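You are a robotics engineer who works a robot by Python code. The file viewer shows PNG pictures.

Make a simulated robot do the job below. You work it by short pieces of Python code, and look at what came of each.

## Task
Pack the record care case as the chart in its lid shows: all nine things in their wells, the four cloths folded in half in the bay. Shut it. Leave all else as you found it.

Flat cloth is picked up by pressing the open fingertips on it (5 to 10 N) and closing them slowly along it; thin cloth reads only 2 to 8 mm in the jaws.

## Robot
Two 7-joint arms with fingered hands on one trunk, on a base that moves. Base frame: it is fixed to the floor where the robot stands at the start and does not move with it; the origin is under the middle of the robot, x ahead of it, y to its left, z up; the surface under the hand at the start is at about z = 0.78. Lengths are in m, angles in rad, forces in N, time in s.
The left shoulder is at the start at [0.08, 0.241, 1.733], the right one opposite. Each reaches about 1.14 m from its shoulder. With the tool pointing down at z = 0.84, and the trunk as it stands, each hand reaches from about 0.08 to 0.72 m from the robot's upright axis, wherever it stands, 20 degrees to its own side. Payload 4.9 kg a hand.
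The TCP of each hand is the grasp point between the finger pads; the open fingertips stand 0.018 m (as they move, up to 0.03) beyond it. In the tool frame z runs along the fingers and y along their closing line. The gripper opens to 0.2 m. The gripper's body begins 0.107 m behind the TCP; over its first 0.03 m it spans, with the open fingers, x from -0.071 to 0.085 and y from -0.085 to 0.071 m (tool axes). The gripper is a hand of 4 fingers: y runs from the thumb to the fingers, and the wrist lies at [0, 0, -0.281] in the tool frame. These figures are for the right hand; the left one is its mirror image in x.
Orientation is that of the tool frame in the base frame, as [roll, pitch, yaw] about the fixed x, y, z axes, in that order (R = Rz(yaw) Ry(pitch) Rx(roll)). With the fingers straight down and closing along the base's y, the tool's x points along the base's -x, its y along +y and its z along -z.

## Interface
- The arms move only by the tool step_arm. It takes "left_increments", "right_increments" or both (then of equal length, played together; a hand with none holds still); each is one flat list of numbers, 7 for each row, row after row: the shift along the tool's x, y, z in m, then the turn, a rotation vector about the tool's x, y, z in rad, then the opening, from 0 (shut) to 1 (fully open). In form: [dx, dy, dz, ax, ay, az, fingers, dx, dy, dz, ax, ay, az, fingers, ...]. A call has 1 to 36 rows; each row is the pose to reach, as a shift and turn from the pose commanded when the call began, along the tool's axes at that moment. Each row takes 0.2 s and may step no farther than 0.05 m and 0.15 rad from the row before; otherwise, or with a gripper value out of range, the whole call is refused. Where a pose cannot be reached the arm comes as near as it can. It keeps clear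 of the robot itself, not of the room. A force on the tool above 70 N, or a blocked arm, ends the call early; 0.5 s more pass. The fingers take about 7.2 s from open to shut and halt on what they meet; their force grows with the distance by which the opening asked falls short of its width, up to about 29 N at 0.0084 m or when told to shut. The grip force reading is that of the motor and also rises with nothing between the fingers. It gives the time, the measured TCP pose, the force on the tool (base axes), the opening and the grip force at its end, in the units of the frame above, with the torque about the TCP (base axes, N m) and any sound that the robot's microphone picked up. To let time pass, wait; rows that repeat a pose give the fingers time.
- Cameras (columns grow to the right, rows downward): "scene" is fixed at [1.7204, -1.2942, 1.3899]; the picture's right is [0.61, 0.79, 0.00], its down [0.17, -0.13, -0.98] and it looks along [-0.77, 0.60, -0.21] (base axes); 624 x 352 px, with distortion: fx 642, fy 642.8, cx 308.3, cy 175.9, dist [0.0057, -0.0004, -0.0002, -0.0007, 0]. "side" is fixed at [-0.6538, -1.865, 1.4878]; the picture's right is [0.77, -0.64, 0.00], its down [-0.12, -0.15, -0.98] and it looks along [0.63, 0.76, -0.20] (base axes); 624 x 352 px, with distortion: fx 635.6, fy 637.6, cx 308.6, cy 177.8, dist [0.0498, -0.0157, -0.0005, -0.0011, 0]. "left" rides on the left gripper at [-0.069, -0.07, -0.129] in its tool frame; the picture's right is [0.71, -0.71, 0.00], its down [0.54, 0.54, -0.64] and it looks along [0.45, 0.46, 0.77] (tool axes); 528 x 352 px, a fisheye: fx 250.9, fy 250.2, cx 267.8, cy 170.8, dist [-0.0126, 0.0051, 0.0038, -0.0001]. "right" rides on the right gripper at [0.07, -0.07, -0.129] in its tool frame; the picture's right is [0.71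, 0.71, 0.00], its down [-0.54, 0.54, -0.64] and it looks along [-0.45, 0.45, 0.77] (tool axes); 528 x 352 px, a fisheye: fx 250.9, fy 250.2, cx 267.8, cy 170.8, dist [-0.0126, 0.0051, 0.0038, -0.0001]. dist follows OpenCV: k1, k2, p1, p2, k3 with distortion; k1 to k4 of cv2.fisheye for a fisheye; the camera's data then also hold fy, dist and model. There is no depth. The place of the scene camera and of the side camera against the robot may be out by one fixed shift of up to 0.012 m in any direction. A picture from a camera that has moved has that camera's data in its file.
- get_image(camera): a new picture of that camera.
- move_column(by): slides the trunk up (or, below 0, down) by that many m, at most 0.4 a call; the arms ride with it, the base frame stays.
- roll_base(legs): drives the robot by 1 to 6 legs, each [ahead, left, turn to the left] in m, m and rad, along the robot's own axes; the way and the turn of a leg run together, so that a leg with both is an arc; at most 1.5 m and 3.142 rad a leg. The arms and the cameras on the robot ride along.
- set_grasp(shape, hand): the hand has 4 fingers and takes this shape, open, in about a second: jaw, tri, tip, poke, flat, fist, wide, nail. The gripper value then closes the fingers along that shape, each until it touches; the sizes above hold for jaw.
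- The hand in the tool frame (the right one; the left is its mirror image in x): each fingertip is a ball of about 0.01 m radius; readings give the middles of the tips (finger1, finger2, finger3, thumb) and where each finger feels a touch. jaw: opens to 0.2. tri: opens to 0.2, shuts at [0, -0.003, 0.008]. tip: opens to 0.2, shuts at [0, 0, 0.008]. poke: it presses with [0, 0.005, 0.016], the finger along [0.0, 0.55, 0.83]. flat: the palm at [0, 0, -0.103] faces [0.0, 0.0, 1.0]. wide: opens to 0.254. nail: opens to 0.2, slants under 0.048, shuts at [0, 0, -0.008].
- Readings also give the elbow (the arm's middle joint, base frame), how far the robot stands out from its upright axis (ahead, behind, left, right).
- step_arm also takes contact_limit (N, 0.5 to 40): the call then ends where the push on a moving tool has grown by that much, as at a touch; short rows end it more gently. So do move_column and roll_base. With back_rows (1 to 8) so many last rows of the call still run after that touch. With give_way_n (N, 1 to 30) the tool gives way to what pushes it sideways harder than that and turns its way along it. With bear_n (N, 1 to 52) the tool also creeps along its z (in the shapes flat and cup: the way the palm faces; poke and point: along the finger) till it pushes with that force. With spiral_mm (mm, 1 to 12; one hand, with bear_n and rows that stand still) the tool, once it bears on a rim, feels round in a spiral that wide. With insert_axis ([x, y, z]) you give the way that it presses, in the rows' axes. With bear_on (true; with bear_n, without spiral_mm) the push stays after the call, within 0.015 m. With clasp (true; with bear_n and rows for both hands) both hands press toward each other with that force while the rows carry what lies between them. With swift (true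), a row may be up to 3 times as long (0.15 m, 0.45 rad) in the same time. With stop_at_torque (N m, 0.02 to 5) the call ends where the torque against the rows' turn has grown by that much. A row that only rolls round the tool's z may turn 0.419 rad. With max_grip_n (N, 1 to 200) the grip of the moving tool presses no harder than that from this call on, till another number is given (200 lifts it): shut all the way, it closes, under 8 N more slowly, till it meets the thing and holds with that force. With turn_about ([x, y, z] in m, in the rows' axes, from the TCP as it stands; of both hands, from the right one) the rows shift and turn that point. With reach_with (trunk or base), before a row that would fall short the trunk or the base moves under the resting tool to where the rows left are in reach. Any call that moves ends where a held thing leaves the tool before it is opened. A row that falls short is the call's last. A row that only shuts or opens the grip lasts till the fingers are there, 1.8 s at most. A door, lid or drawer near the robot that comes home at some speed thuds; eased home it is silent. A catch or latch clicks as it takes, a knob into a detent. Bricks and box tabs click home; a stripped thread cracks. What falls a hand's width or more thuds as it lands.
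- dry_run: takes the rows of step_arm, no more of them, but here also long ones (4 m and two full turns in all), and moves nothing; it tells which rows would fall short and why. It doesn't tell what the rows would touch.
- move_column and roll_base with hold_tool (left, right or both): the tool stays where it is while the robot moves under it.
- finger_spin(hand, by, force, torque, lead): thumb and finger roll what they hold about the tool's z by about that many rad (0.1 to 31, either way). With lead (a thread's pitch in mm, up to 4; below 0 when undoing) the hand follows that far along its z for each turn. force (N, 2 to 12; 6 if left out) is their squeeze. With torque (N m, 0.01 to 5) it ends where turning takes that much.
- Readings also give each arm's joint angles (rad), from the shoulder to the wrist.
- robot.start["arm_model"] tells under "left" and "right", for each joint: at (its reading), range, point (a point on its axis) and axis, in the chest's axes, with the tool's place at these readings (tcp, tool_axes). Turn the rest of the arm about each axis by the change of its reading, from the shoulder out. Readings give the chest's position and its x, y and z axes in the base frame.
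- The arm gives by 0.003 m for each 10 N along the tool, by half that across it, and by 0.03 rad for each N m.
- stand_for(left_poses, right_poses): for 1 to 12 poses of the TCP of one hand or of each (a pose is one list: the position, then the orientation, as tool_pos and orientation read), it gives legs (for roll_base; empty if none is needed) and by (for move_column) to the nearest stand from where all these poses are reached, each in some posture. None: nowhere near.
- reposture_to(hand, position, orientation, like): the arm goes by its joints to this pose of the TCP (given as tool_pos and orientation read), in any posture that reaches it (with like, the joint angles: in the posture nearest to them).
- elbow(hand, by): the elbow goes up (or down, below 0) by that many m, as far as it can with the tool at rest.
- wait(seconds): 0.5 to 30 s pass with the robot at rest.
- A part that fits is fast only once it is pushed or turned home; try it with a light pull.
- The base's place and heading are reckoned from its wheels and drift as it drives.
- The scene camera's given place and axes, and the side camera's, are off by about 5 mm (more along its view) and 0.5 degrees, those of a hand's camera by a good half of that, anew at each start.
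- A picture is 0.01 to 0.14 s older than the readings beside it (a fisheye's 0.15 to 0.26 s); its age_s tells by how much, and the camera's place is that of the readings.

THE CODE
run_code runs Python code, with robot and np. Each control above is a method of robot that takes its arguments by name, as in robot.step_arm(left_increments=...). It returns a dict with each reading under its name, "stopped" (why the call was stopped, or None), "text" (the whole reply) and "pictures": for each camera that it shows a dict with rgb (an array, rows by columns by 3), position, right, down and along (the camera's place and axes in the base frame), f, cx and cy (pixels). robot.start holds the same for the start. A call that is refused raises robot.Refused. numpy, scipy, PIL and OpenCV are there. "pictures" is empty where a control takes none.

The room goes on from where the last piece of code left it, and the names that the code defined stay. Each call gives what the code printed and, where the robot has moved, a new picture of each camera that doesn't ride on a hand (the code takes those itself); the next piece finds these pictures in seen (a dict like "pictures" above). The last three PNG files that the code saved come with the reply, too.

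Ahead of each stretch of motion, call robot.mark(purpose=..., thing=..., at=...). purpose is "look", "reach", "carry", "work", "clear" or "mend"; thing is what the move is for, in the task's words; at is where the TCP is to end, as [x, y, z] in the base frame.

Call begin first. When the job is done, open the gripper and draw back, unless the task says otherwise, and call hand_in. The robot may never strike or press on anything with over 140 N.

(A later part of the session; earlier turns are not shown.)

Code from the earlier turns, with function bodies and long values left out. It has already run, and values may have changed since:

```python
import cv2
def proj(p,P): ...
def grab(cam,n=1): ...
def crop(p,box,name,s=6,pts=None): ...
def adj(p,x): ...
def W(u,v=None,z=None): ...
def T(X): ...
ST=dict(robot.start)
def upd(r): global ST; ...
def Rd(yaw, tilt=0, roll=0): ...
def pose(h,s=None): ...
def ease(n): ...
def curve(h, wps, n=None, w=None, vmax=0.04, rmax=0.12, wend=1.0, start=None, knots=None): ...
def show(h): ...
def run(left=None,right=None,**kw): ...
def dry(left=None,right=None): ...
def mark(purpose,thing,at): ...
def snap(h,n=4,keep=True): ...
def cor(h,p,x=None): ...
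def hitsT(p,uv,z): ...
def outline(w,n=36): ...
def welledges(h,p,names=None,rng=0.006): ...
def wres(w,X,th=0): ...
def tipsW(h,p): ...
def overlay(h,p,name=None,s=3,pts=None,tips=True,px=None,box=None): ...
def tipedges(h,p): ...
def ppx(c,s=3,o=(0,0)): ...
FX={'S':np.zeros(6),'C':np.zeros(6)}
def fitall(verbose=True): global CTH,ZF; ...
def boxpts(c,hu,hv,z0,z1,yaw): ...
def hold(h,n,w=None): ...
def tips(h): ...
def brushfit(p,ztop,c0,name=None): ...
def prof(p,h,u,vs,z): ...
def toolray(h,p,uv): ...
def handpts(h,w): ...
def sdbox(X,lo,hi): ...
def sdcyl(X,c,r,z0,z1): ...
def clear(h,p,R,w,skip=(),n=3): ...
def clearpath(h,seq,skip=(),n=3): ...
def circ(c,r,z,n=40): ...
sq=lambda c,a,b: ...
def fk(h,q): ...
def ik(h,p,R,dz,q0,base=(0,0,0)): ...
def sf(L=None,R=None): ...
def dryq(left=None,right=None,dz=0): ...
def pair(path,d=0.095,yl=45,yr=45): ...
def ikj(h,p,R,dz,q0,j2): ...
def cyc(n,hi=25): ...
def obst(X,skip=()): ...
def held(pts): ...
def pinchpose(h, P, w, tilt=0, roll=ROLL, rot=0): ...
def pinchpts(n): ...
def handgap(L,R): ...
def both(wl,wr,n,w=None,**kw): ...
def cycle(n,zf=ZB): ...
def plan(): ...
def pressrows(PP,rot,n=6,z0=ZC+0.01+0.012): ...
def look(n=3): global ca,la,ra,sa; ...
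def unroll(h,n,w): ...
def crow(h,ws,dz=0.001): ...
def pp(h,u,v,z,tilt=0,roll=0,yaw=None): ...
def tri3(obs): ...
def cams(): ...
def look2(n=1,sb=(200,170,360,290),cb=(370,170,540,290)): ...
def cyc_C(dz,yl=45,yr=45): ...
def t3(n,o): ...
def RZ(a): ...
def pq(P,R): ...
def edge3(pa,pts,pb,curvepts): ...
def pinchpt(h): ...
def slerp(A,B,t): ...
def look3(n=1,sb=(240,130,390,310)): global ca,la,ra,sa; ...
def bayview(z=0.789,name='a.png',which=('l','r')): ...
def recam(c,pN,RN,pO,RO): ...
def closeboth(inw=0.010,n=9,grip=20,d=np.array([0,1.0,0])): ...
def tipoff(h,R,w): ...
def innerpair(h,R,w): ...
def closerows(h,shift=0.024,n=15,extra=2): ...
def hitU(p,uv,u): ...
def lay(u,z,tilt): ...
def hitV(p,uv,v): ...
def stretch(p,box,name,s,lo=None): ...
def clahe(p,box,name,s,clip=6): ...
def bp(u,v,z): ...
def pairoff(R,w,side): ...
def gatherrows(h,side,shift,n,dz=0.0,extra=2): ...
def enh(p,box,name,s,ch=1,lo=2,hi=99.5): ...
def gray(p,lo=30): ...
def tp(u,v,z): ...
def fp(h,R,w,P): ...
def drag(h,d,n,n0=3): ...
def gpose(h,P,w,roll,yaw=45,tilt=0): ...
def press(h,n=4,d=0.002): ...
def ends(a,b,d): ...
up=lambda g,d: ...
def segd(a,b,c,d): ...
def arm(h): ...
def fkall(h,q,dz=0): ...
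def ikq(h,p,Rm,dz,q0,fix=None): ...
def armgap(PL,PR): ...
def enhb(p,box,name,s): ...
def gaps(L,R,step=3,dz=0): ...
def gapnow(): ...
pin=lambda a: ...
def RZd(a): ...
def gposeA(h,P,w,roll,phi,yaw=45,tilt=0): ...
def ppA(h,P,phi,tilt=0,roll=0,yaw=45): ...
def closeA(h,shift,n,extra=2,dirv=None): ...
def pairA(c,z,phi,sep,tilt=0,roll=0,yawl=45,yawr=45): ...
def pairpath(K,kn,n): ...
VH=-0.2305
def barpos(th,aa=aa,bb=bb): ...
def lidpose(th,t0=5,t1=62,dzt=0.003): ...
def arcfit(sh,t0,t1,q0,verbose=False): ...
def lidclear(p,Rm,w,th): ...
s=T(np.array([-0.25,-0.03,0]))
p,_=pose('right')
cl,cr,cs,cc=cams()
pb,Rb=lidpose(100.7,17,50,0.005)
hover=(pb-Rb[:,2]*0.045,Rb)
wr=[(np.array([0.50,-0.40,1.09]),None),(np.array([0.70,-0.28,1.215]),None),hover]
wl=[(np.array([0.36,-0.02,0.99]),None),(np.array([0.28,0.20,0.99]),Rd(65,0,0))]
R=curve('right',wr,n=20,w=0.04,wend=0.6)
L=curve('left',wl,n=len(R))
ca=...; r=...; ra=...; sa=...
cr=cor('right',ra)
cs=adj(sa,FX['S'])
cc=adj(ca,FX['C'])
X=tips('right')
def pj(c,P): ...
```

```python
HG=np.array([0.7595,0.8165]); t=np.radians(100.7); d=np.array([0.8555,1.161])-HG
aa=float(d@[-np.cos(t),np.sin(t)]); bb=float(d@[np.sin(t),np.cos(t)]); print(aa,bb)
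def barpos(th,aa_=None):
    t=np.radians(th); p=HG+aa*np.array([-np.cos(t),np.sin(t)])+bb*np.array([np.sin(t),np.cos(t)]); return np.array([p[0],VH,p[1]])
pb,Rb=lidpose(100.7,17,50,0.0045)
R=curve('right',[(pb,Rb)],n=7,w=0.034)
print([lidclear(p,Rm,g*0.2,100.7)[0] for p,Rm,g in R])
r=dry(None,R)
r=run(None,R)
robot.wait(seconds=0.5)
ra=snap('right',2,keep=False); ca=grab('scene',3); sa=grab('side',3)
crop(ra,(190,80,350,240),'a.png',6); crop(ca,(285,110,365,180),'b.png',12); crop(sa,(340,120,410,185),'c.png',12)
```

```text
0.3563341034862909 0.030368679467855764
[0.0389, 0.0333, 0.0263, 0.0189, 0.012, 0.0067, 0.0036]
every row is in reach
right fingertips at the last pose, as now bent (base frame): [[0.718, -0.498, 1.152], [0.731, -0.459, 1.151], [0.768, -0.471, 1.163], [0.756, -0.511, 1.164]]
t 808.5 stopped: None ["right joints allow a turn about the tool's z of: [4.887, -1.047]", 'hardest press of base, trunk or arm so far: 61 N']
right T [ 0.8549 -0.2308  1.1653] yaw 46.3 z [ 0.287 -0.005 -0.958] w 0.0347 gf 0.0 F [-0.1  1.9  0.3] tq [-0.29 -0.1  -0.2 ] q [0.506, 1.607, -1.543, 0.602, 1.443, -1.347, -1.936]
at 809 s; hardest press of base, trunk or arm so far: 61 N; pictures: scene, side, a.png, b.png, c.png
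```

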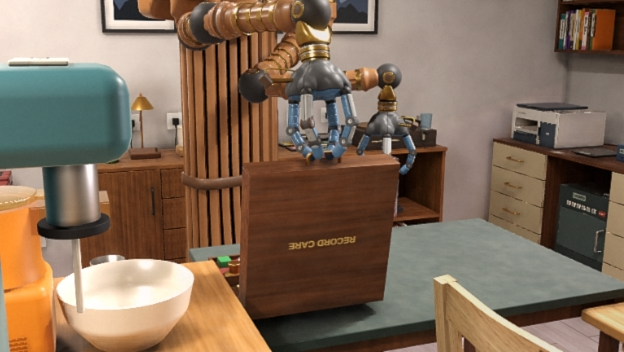

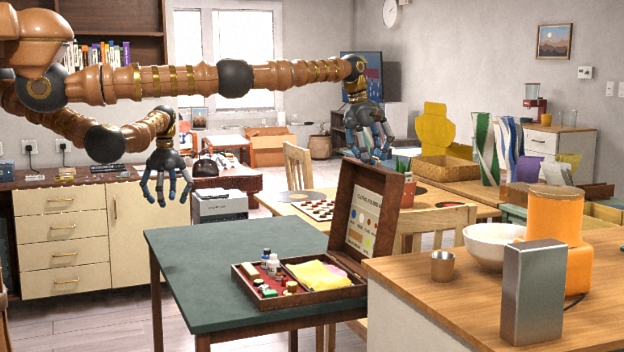

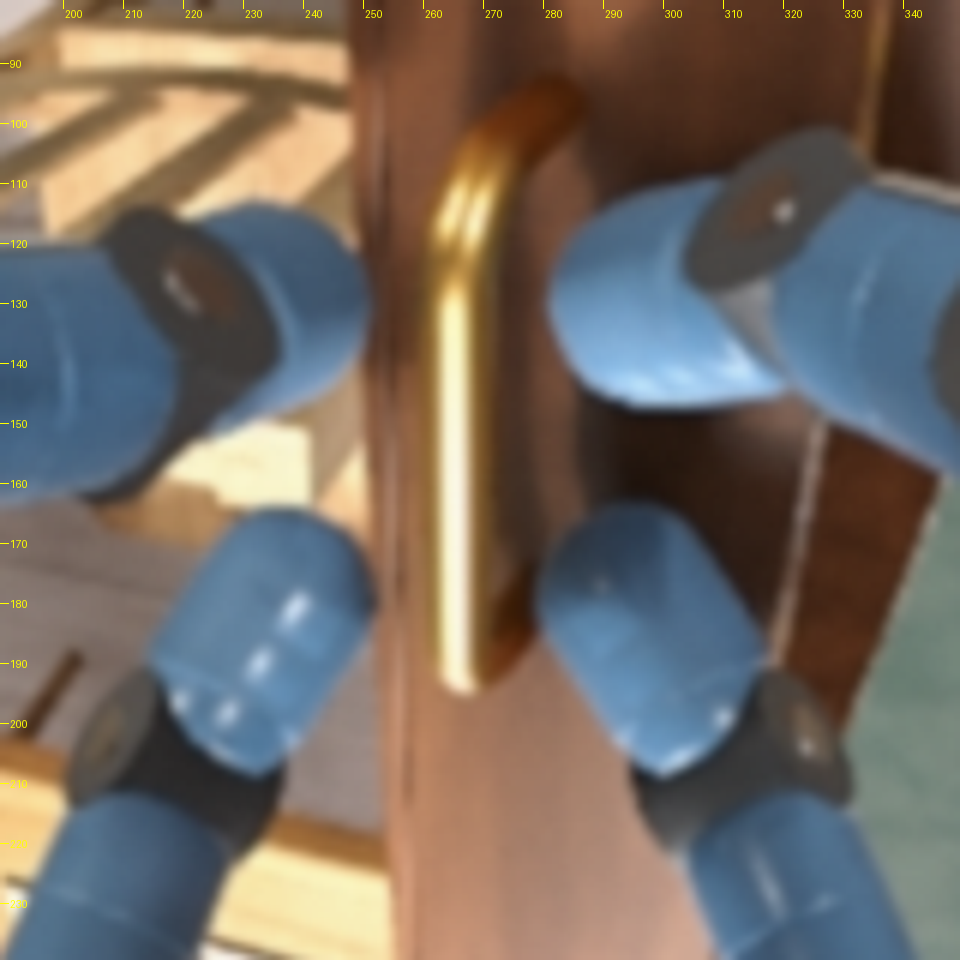

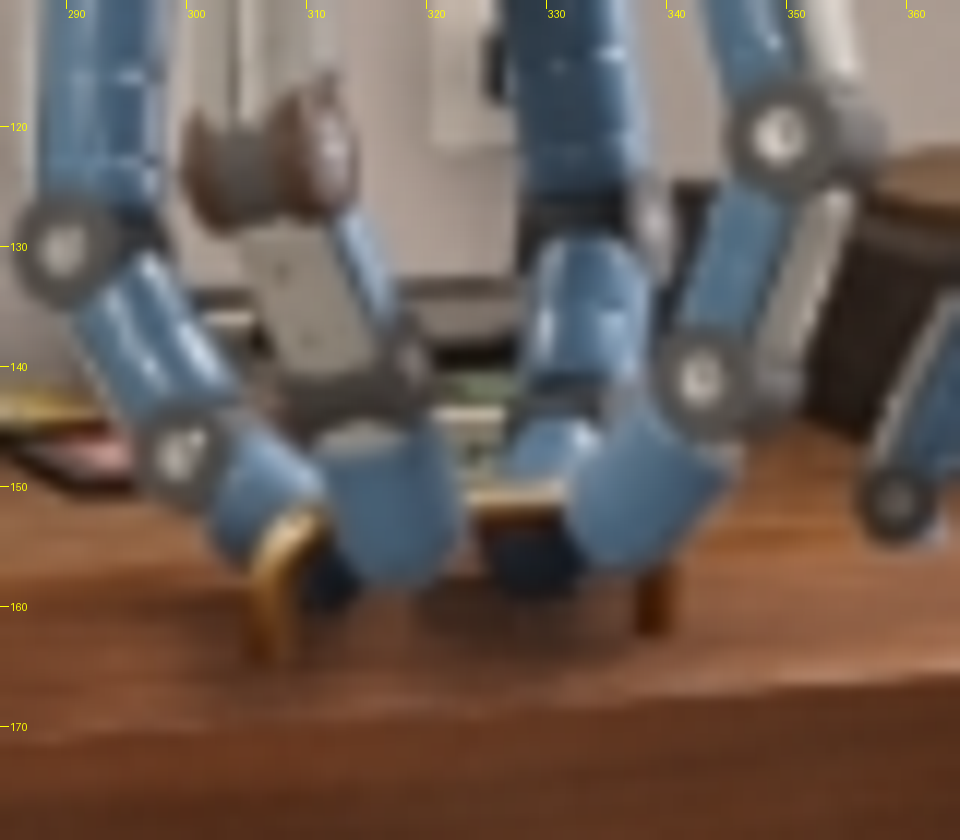

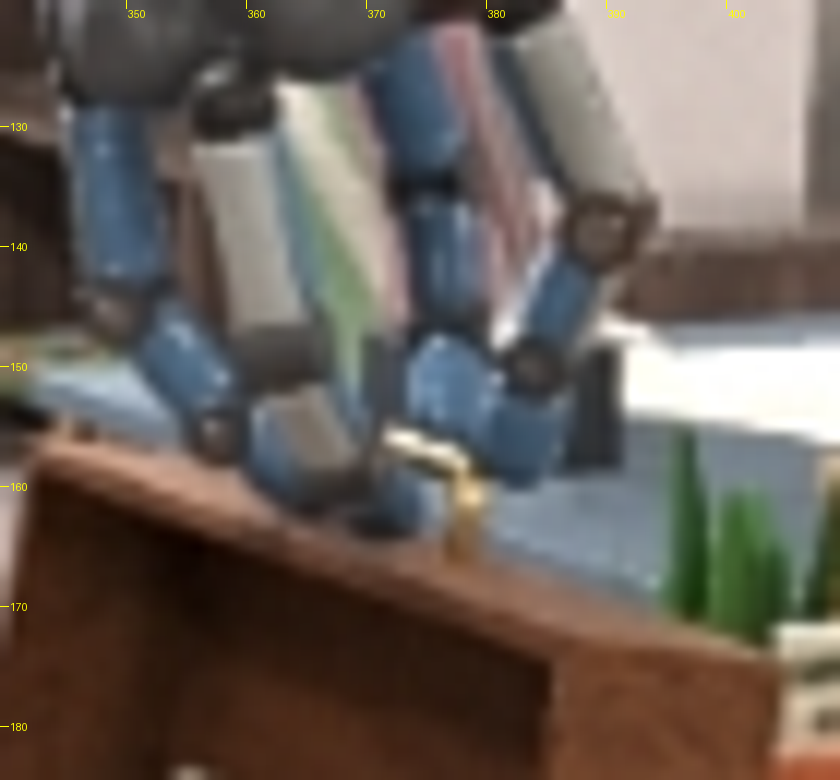

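```python
mark('work','case lid: shut by its handle',lidpose(0,17,50,0.0045)[0])
r=run(None,hold('right',2,0.0),max_grip_n=15)
print(tips('right').round(4),r.get('right_touch'))
def arcrows(a,b,n,easeit=True,dr=(0,0)):
    e=np.clip(ease(n),0,1) if easeit else np.arange(1,n+1)/n; out=[]
    for x in e:
        th=a+(b-a)*x; p,Rm=lidpose(th,17,50,0.0045); t=np.radians(th); e1=np.array([-np.cos(t),0,np.sin(t)])
        out.append((p+e1*(dr[0]+(dr[1]-dr[0])*x),Rm,0.0))
    return out
def lidF(th):
    F=T(ST['right_contact_force']); t=np.radians(th); print('radial %.1f tangential(open+) %.1f v %.1f'%(F[0]*-np.cos(t)+F[2]*np.sin(t),F[0]*np.sin(t)+F[2]*np.cos(t),F[1]))
lidF(100.7)
rr=dry(None,arcrows(100.7,0,36))
if ST['right_grasp_force']>8 and ST['right_gripper_width']>0.008:
    r=run(None,arcrows(100.7,75,10)); lidF(75)
    robot.wait(seconds=0.5)
    ra=snap('right',2,keep=False); sa=grab('side',3)
    overlay('right',ra,'a.png',3,tips=False); crop(sa,(220,100,420,320),'b.png',5)
```

```text
t 811.7 stopped: None ['right_touch: [[0.0101, -0.0014, 0.0058], [-0.0025, 0.0093, 0.0055], [-0.0083, 0.003, 0.0052], [0.0038, -0.0075, 0.0056]]', "right joints allow a turn about the tool's z of: [4.887, -1.047]", 'hardest press of base, trunk or arm so far: 61 N']
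right T [ 0.8537 -0.2311  1.1638] yaw 46.3 z [ 0.286 -0.006 -0.958] w 0.0098 gf 14.3 F [-0.5  1.3 -5.5] tq [-0.26 -0.12 -0.18] q [0.518, 1.607, -1.543, 0.628, 1.44, -1.349, -1.922]
tips [[0.0146, 0.002, 0.0082], [0.0024, 0.014, 0.0067], [-0.0129, -0.0002, 0.0065], [0.0003, -0.0124, 0.0082]]
[[ 0.8448 -0.2401  1.1526]
 [ 0.8445 -0.223   1.154 ]
 [ 0.8644 -0.2221  1.1602]
 [ 0.8642 -0.2401  1.1584]] [[0.0101, -0.0014, 0.0058], [-0.0025, 0.0093, 0.0055], [-0.0083, 0.003, 0.0052], [0.0038, -0.0075, 0.0056]]
radial -5.5 tangential(open+) 0.5 v 1.3
every row is in reach
right fingertips at the last pose, as now bent (base frame): [[0.308, -0.35, 0.834], [0.312, -0.334, 0.835], [0.325, -0.338, 0.851], [0.32, -0.355, 0.85]]
t 814.2 stopped: None ['right_touch: [[0.011, -0.0031, 0.0044], [-0.0009, 0.0088, 0.0052], [-0.007, 0.0014, 0.0038], [0.0029, -0.008, 0.0053]]', "right joints allow a turn about the tool's z of: [5.061, -1.745]", 'hardest press of base, trunk or arm so far: 61 N']
right T [ 0.6937 -0.2307  1.1752] yaw 47.8 z [ 0.428  0.007 -0.904] w 0.0101 gf 15.2 F [  6.1   0.4 -10.6] tq [-0.19  0.26 -0.16] q [0.977, 1.644, -1.576, 1.651, 1.262, -1.312, -1.316]
radial -11.8 tangential(open+) 3.1 v 0.4
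at 815 s; hardest press of base, trunk or arm so far: 61 N; pictures: scene, side, a.png, b.png
```

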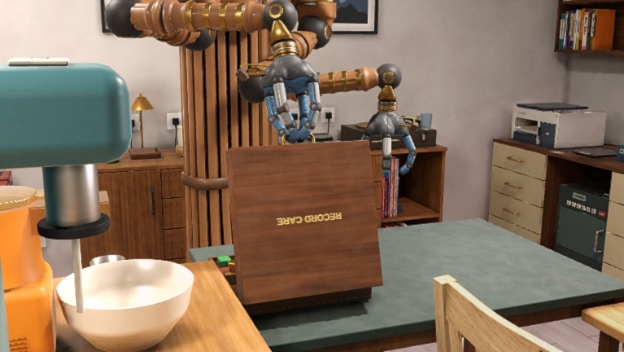

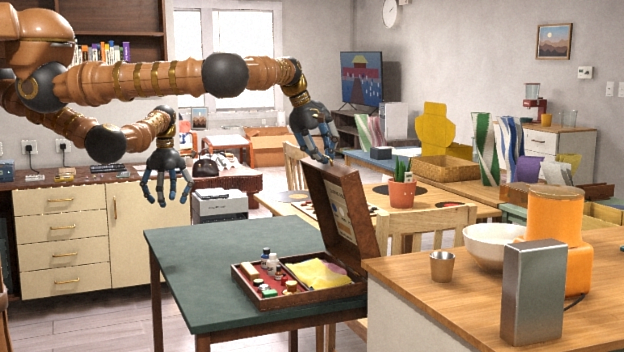

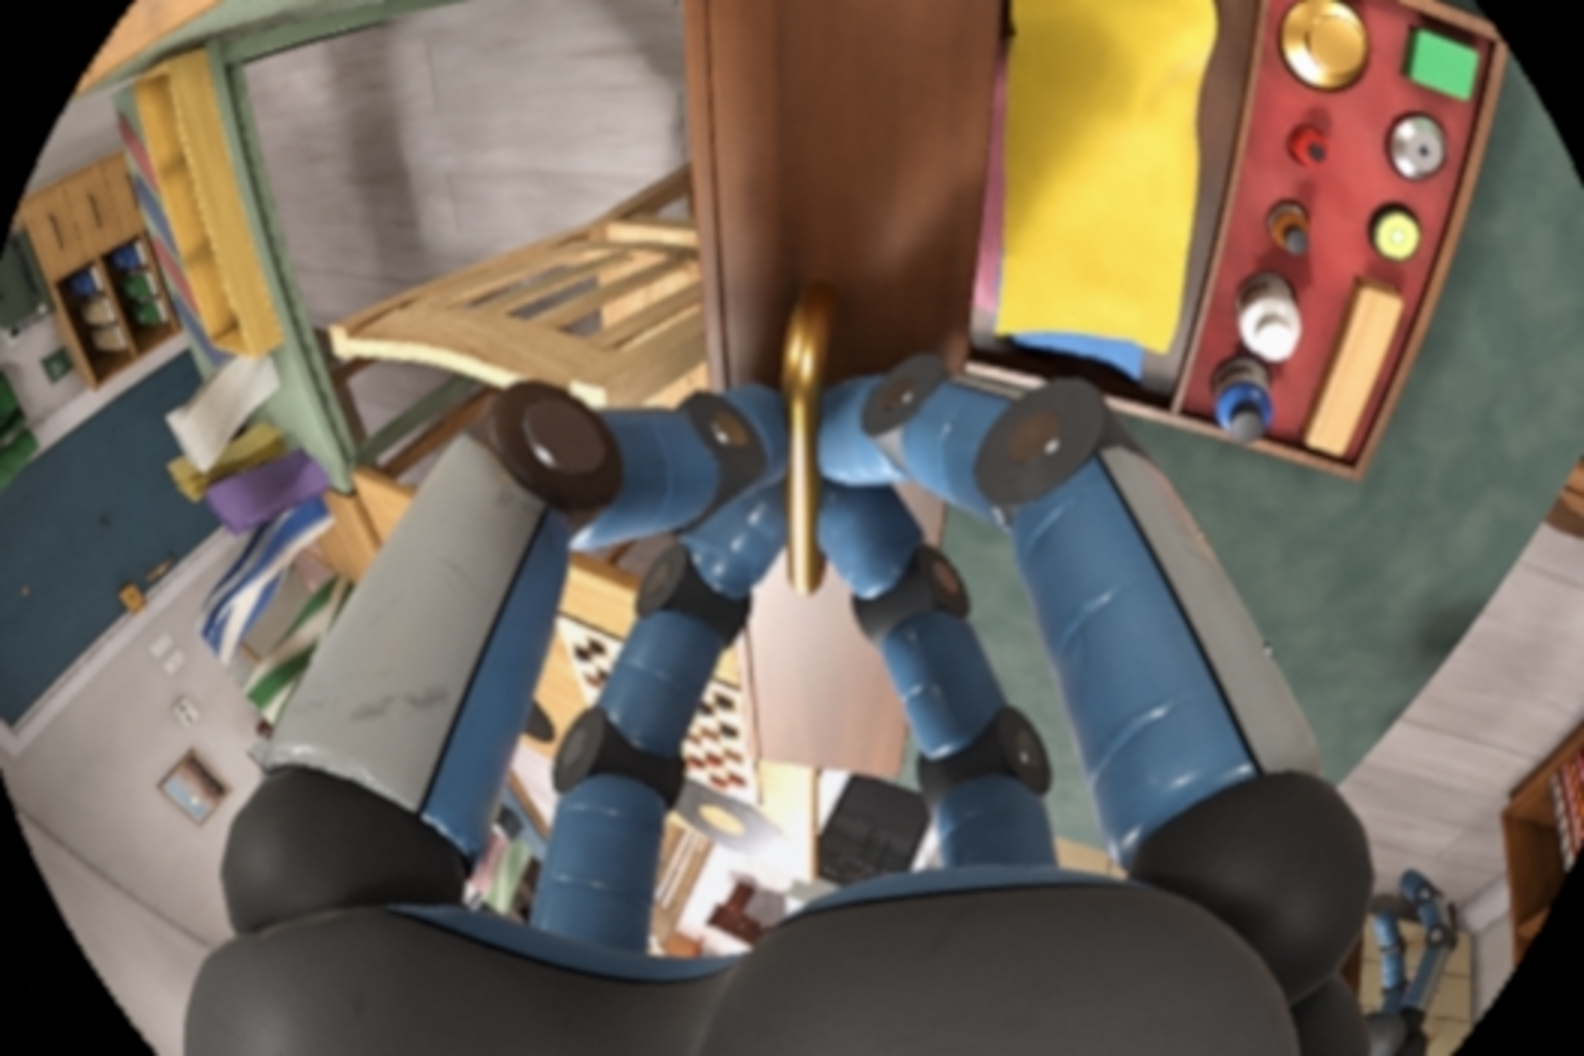

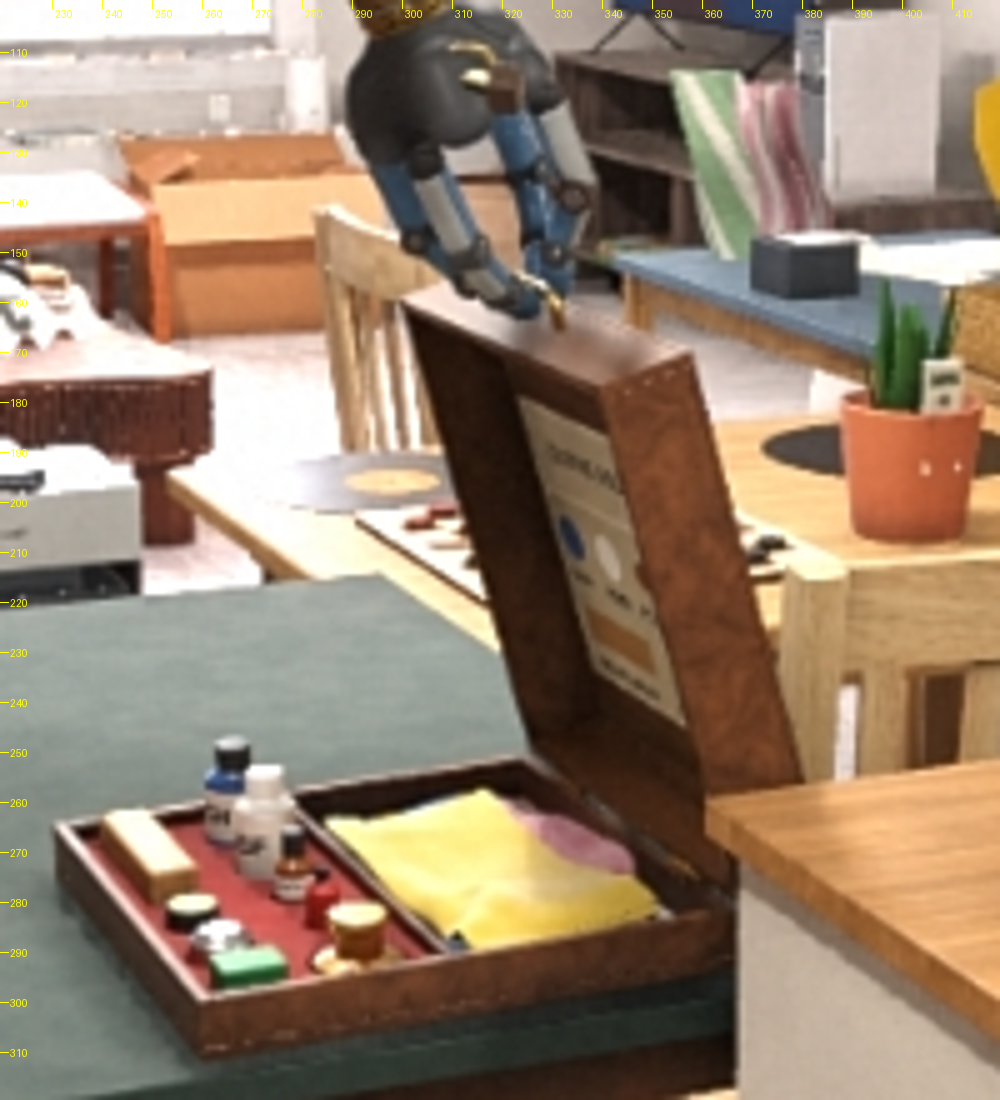

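```python
s0=robot.start['pictures']['side']; c0_=robot.start['pictures']['scene']
sa=grab('side',8); ca=grab('scene',8)
def cr_(p,box,s): 
    u0,v0,u1,v1=box; return cv2.resize(p['rgb'][v0:v1,u0:u1],None,fx=s,fy=s,interpolation=cv2.INTER_CUBIC)
from PIL import Image
Image.fromarray(np.vstack([cr_(s0,(222,240,380,316),9),cr_(sa,(222,240,380,316),9)])).save('a.png')
Image.fromarray(np.vstack([cr_(c0_,(205,245,400,330),7),cr_(ca,(205,245,400,330),7)])).save('b.png')
print(lidpose(75,17,50,0.0045)[0],pose('right')[0]); print(tips('right').round(4))
```

```text
[ 0.69467607 -0.2305      1.17261657] [ 0.69365323 -0.23074272  1.1752    ]
tips [[0.0137, 0.0005, 0.0067], [0.0024, 0.014, 0.0067], [-0.0118, -0.0012, 0.0059], [0.0005, -0.0129, 0.0069]]
[[ 0.6874 -0.24    1.1648]
 [ 0.686  -0.2224  1.1642]
 [ 0.7045 -0.2232  1.1739]
 [ 0.7045 -0.2402  1.1726]]
at 815 s; hardest press of base, trunk or arm so far: 61 N; pictures: a.png, b.png
```

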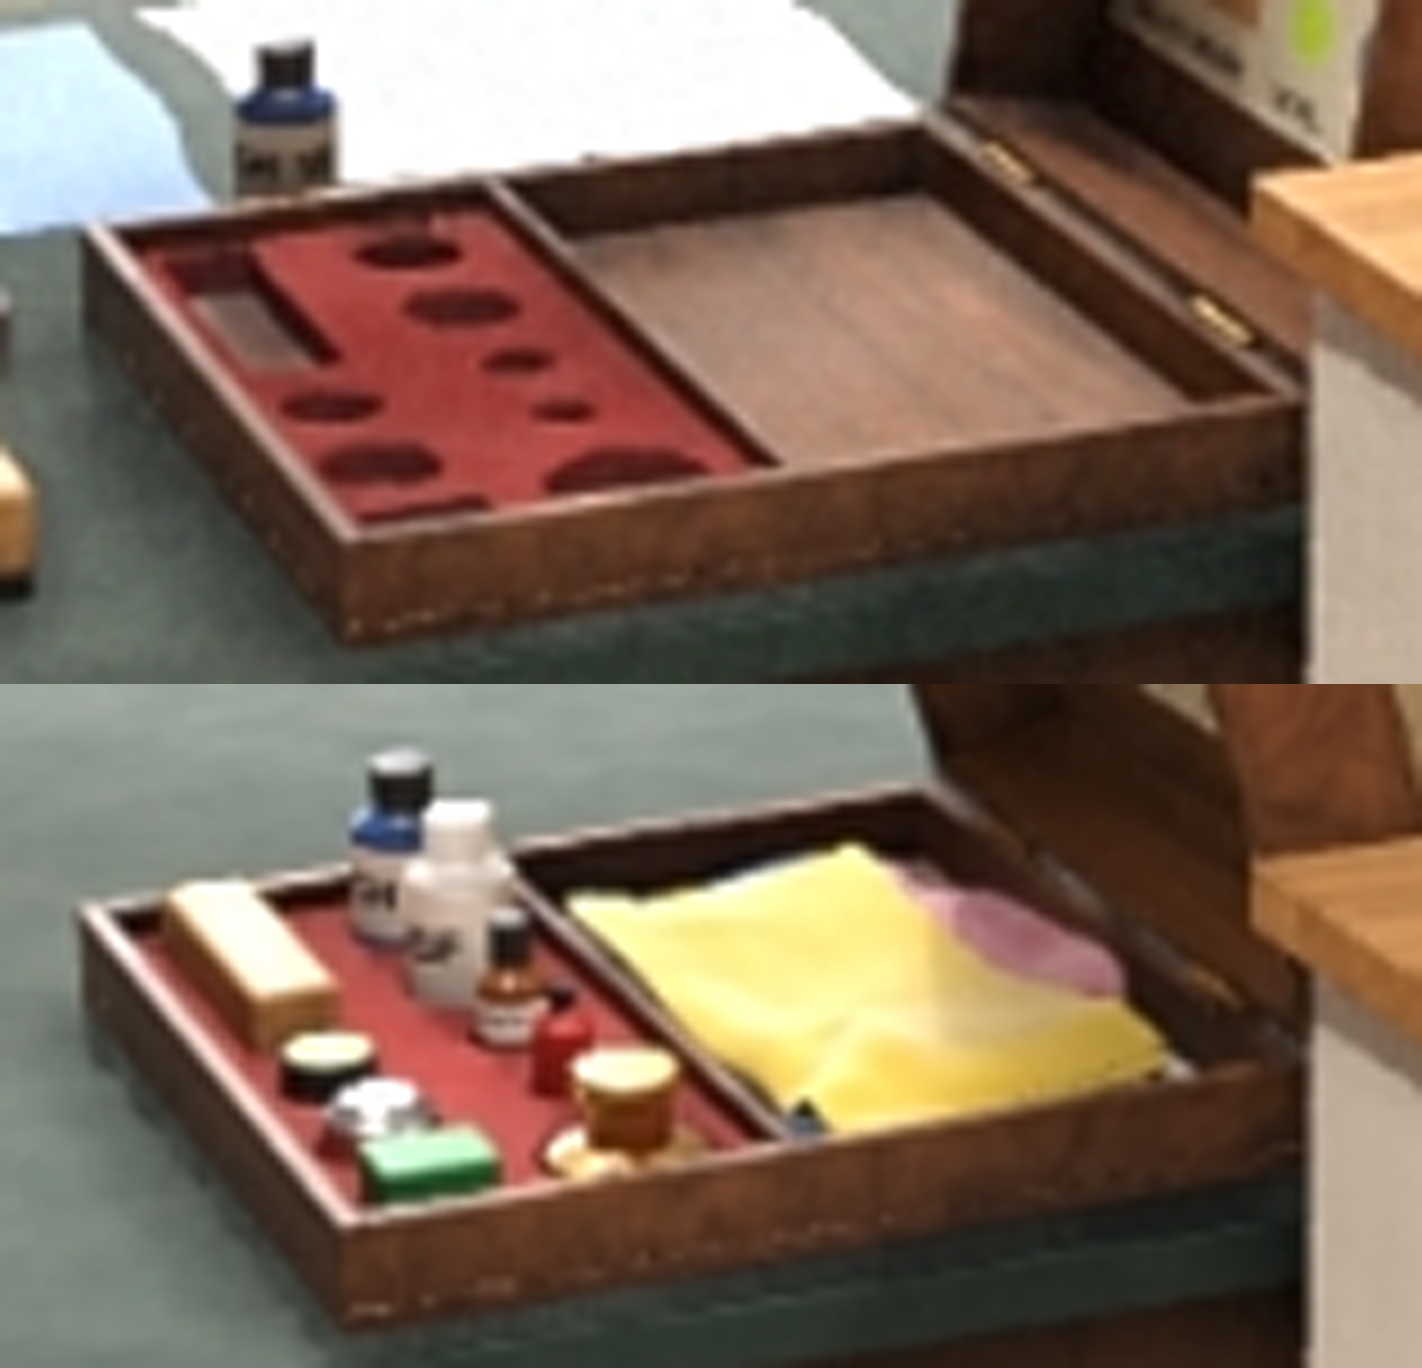

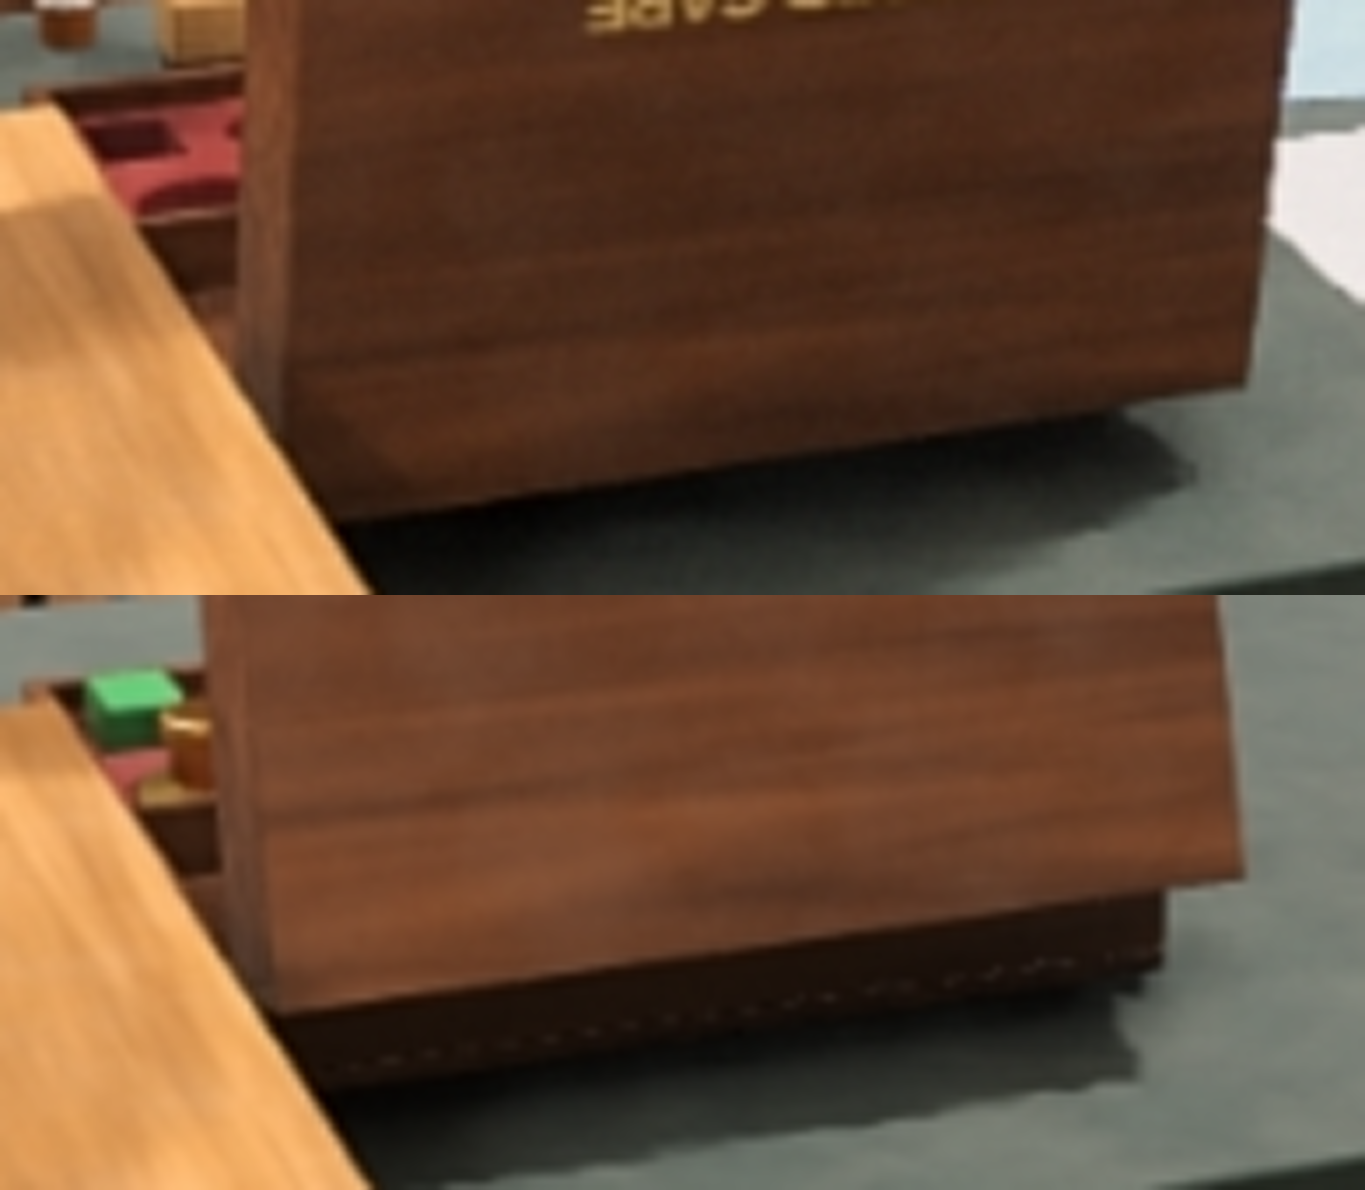

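```python
def e1v(th): t=np.radians(th); return np.array([-np.cos(t),0,np.sin(t)])
def arcrel(a,b,n,dr=0.0,nr=4):
    # rows relative to the present pose: follow the hinge's arc from a to b, changing the radius by dr in the first nr rows
    p0,R0=pose('right'); off=p0-lidpose(a,17,50,0.0045)[0]; ro=off@e1v(a); t=np.radians(a); e2=lambda x:np.array([np.sin(np.radians(x)),0,np.cos(np.radians(x))]); to=off@e2(a); out=[]
    for i,x in enumerate(np.clip(ease(n),0,1)):
        th=a+(b-a)*x; p,Rm=lidpose(th,17,50,0.0045)
        out.append((p+e1v(th)*(ro+dr*min(1,(i+1)/nr))+e2(th)*to+[0,off[1],0],Rm,0.0))
    return out
def lidstate(th):
    lidF(th); print('radial offset %.4f'%((pose('right')[0]-lidpose(th,17,50,0.0045)[0])@e1v(th)))
r=run(None,arcrel(75,55,10,-0.007,3)); lidstate(55)
sa=grab('side',6)
Image.fromarray(np.vstack([cr_(s0,(222,240,380,316),9),cr_(sa,(222,240,380,316),9)])).save('a.png')
```

```text
t 817.2 stopped: None ['right_touch: [[0.0096, -0.0025, 0.003], [-0.0022, 0.0082, 0.0036], [-0.0085, 0.003, 0.0032], [0.0039, -0.009, 0.0029]]', "right joints allow a turn about the tool's z of: [4.887, -2.269]", 'hardest press of base, trunk or arm so far: 61 N']
right T [ 0.5807 -0.231   1.124 ] yaw 49.9 z [ 0.529 -0.003 -0.849] w 0.0109 gf 14.8 F [  6.9   1.3 -16. ] tq [-0.11  0.22 -0.13] q [1.131, 1.606, -1.67, 2.084, 0.998, -1.326, -0.995]
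radial -17.1 tangential(open+) -3.5 v 1.3
radial offset -0.0064
at 817 s; hardest press of base, trunk or arm so far: 61 N; pictures: scene, side, a.png
```

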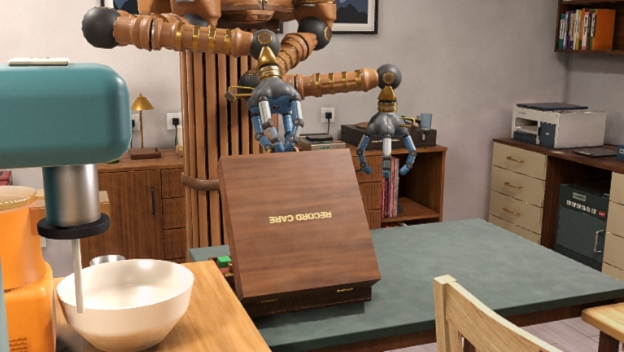

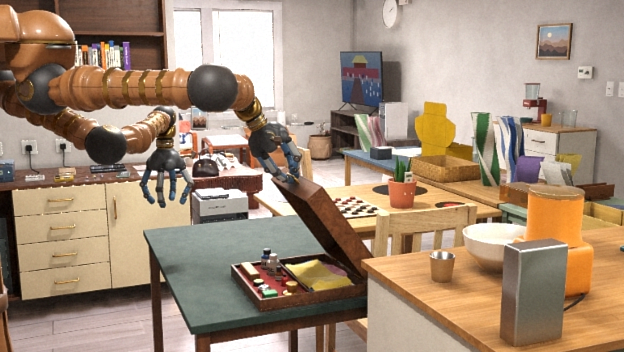

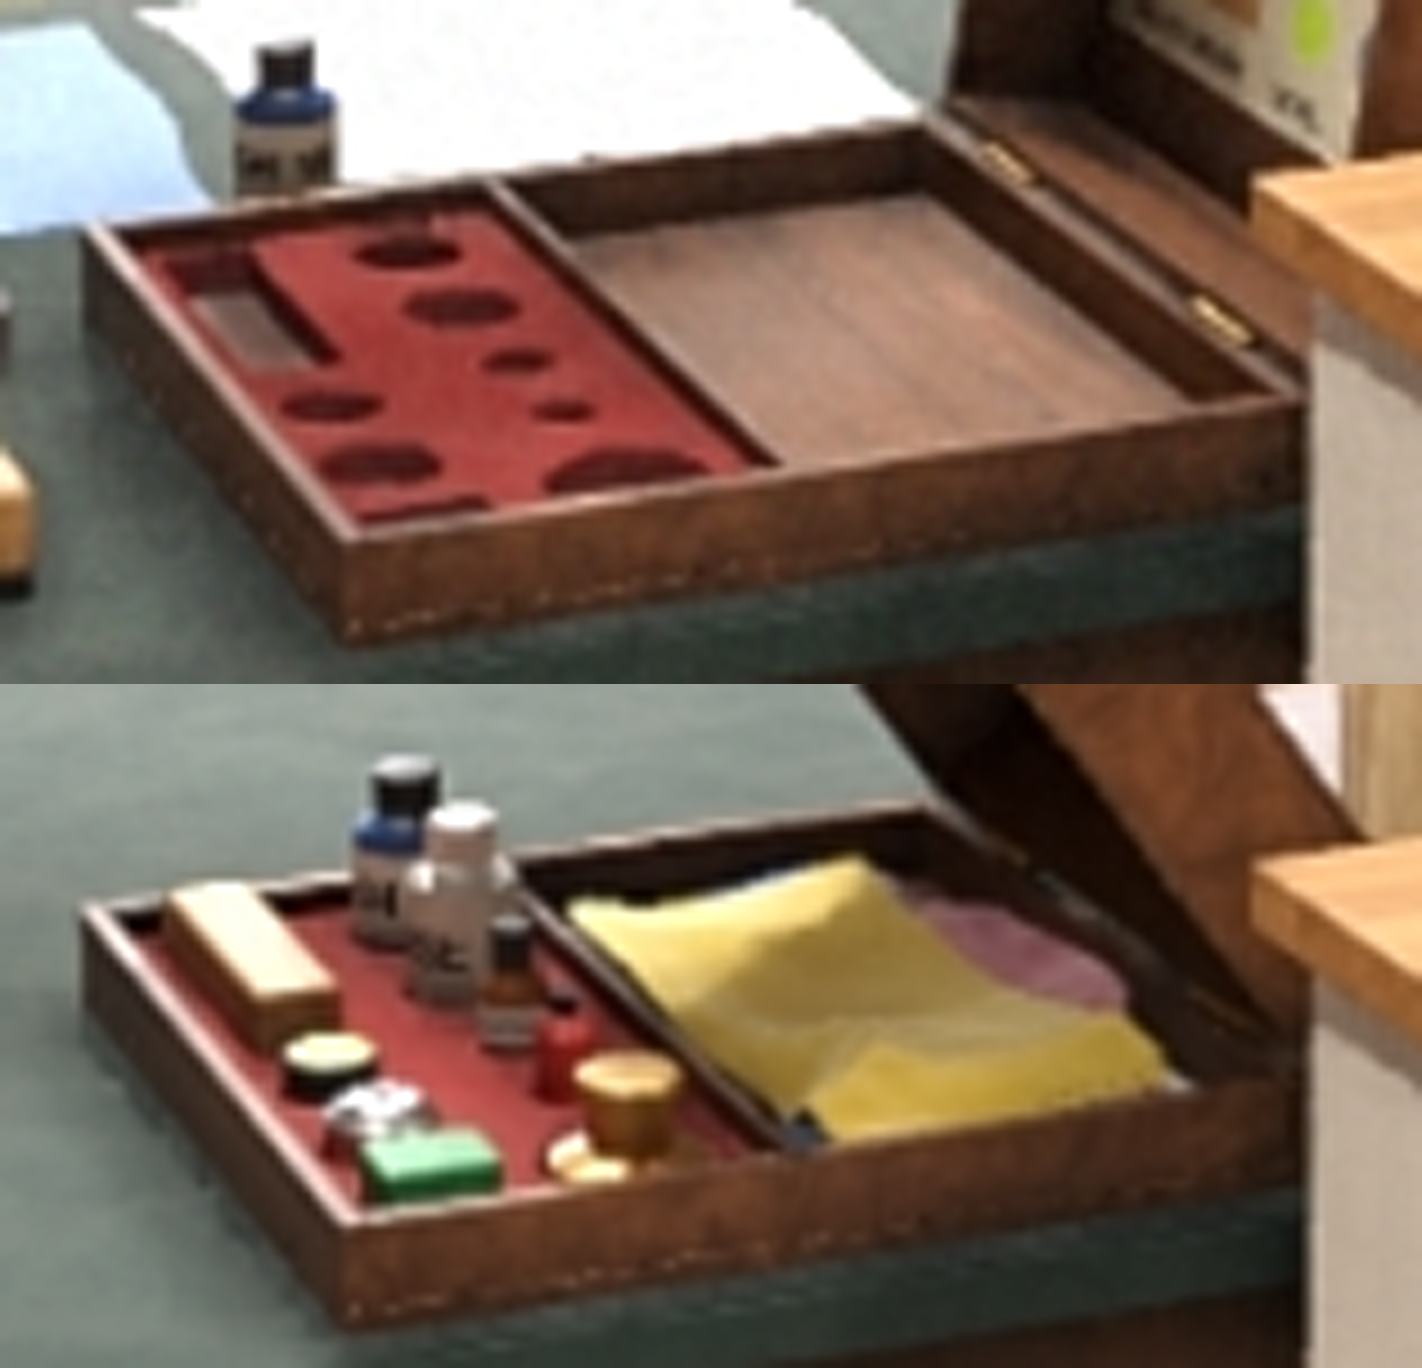

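```python
R=arcrel(55,22,14,0.0)
rr=dry(None,R)
r=run(None,R,max_grip_n=6); lidstate(22)
robot.wait(seconds=0.5)
sa=grab('side',6); ra=snap('right',2,keep=False)
Image.fromarray(np.vstack([cr_(s0,(222,240,380,316),9),cr_(sa,(222,240,380,316),9)])).save('a.png')
overlay('right',ra,'b.png',3,tips=False)
```

```text
every row is in reach
right fingertips at the last pose, as now bent (base frame): [[0.347, -0.365, 0.965], [0.352, -0.347, 0.965], [0.365, -0.352, 0.977], [0.36, -0.368, 0.977]]
t 820.5 stopped: None ['right_touch: [[0.0098, -0.0044, 0.0039], [-0.0034, 0.0096, 0.0029], [-0.009, 0.0047, 0.004], [0.0051, -0.0097, 0.0031]]', "right joints allow a turn about the tool's z of: [4.712, -3.142]", 'hardest press of base, trunk or arm so far: 61 N']
right T [ 0.4458 -0.2309  0.9814] yaw 53.4 z [ 0.68  -0.001 -0.734] w 0.0101 gf 5.9 F [10.4  1.3 -3.7] tq [-0.17  0.42 -0.3 ] q [1.23, 1.361, -2.094, 2.391, 0.278, -1.445, -0.648]
radial -11.0 tangential(open+) 0.5 v 1.3
radial offset -0.0078
at 821 s; hardest press of base, trunk or arm so far: 61 N; pictures: scene, side, a.png, b.png
```

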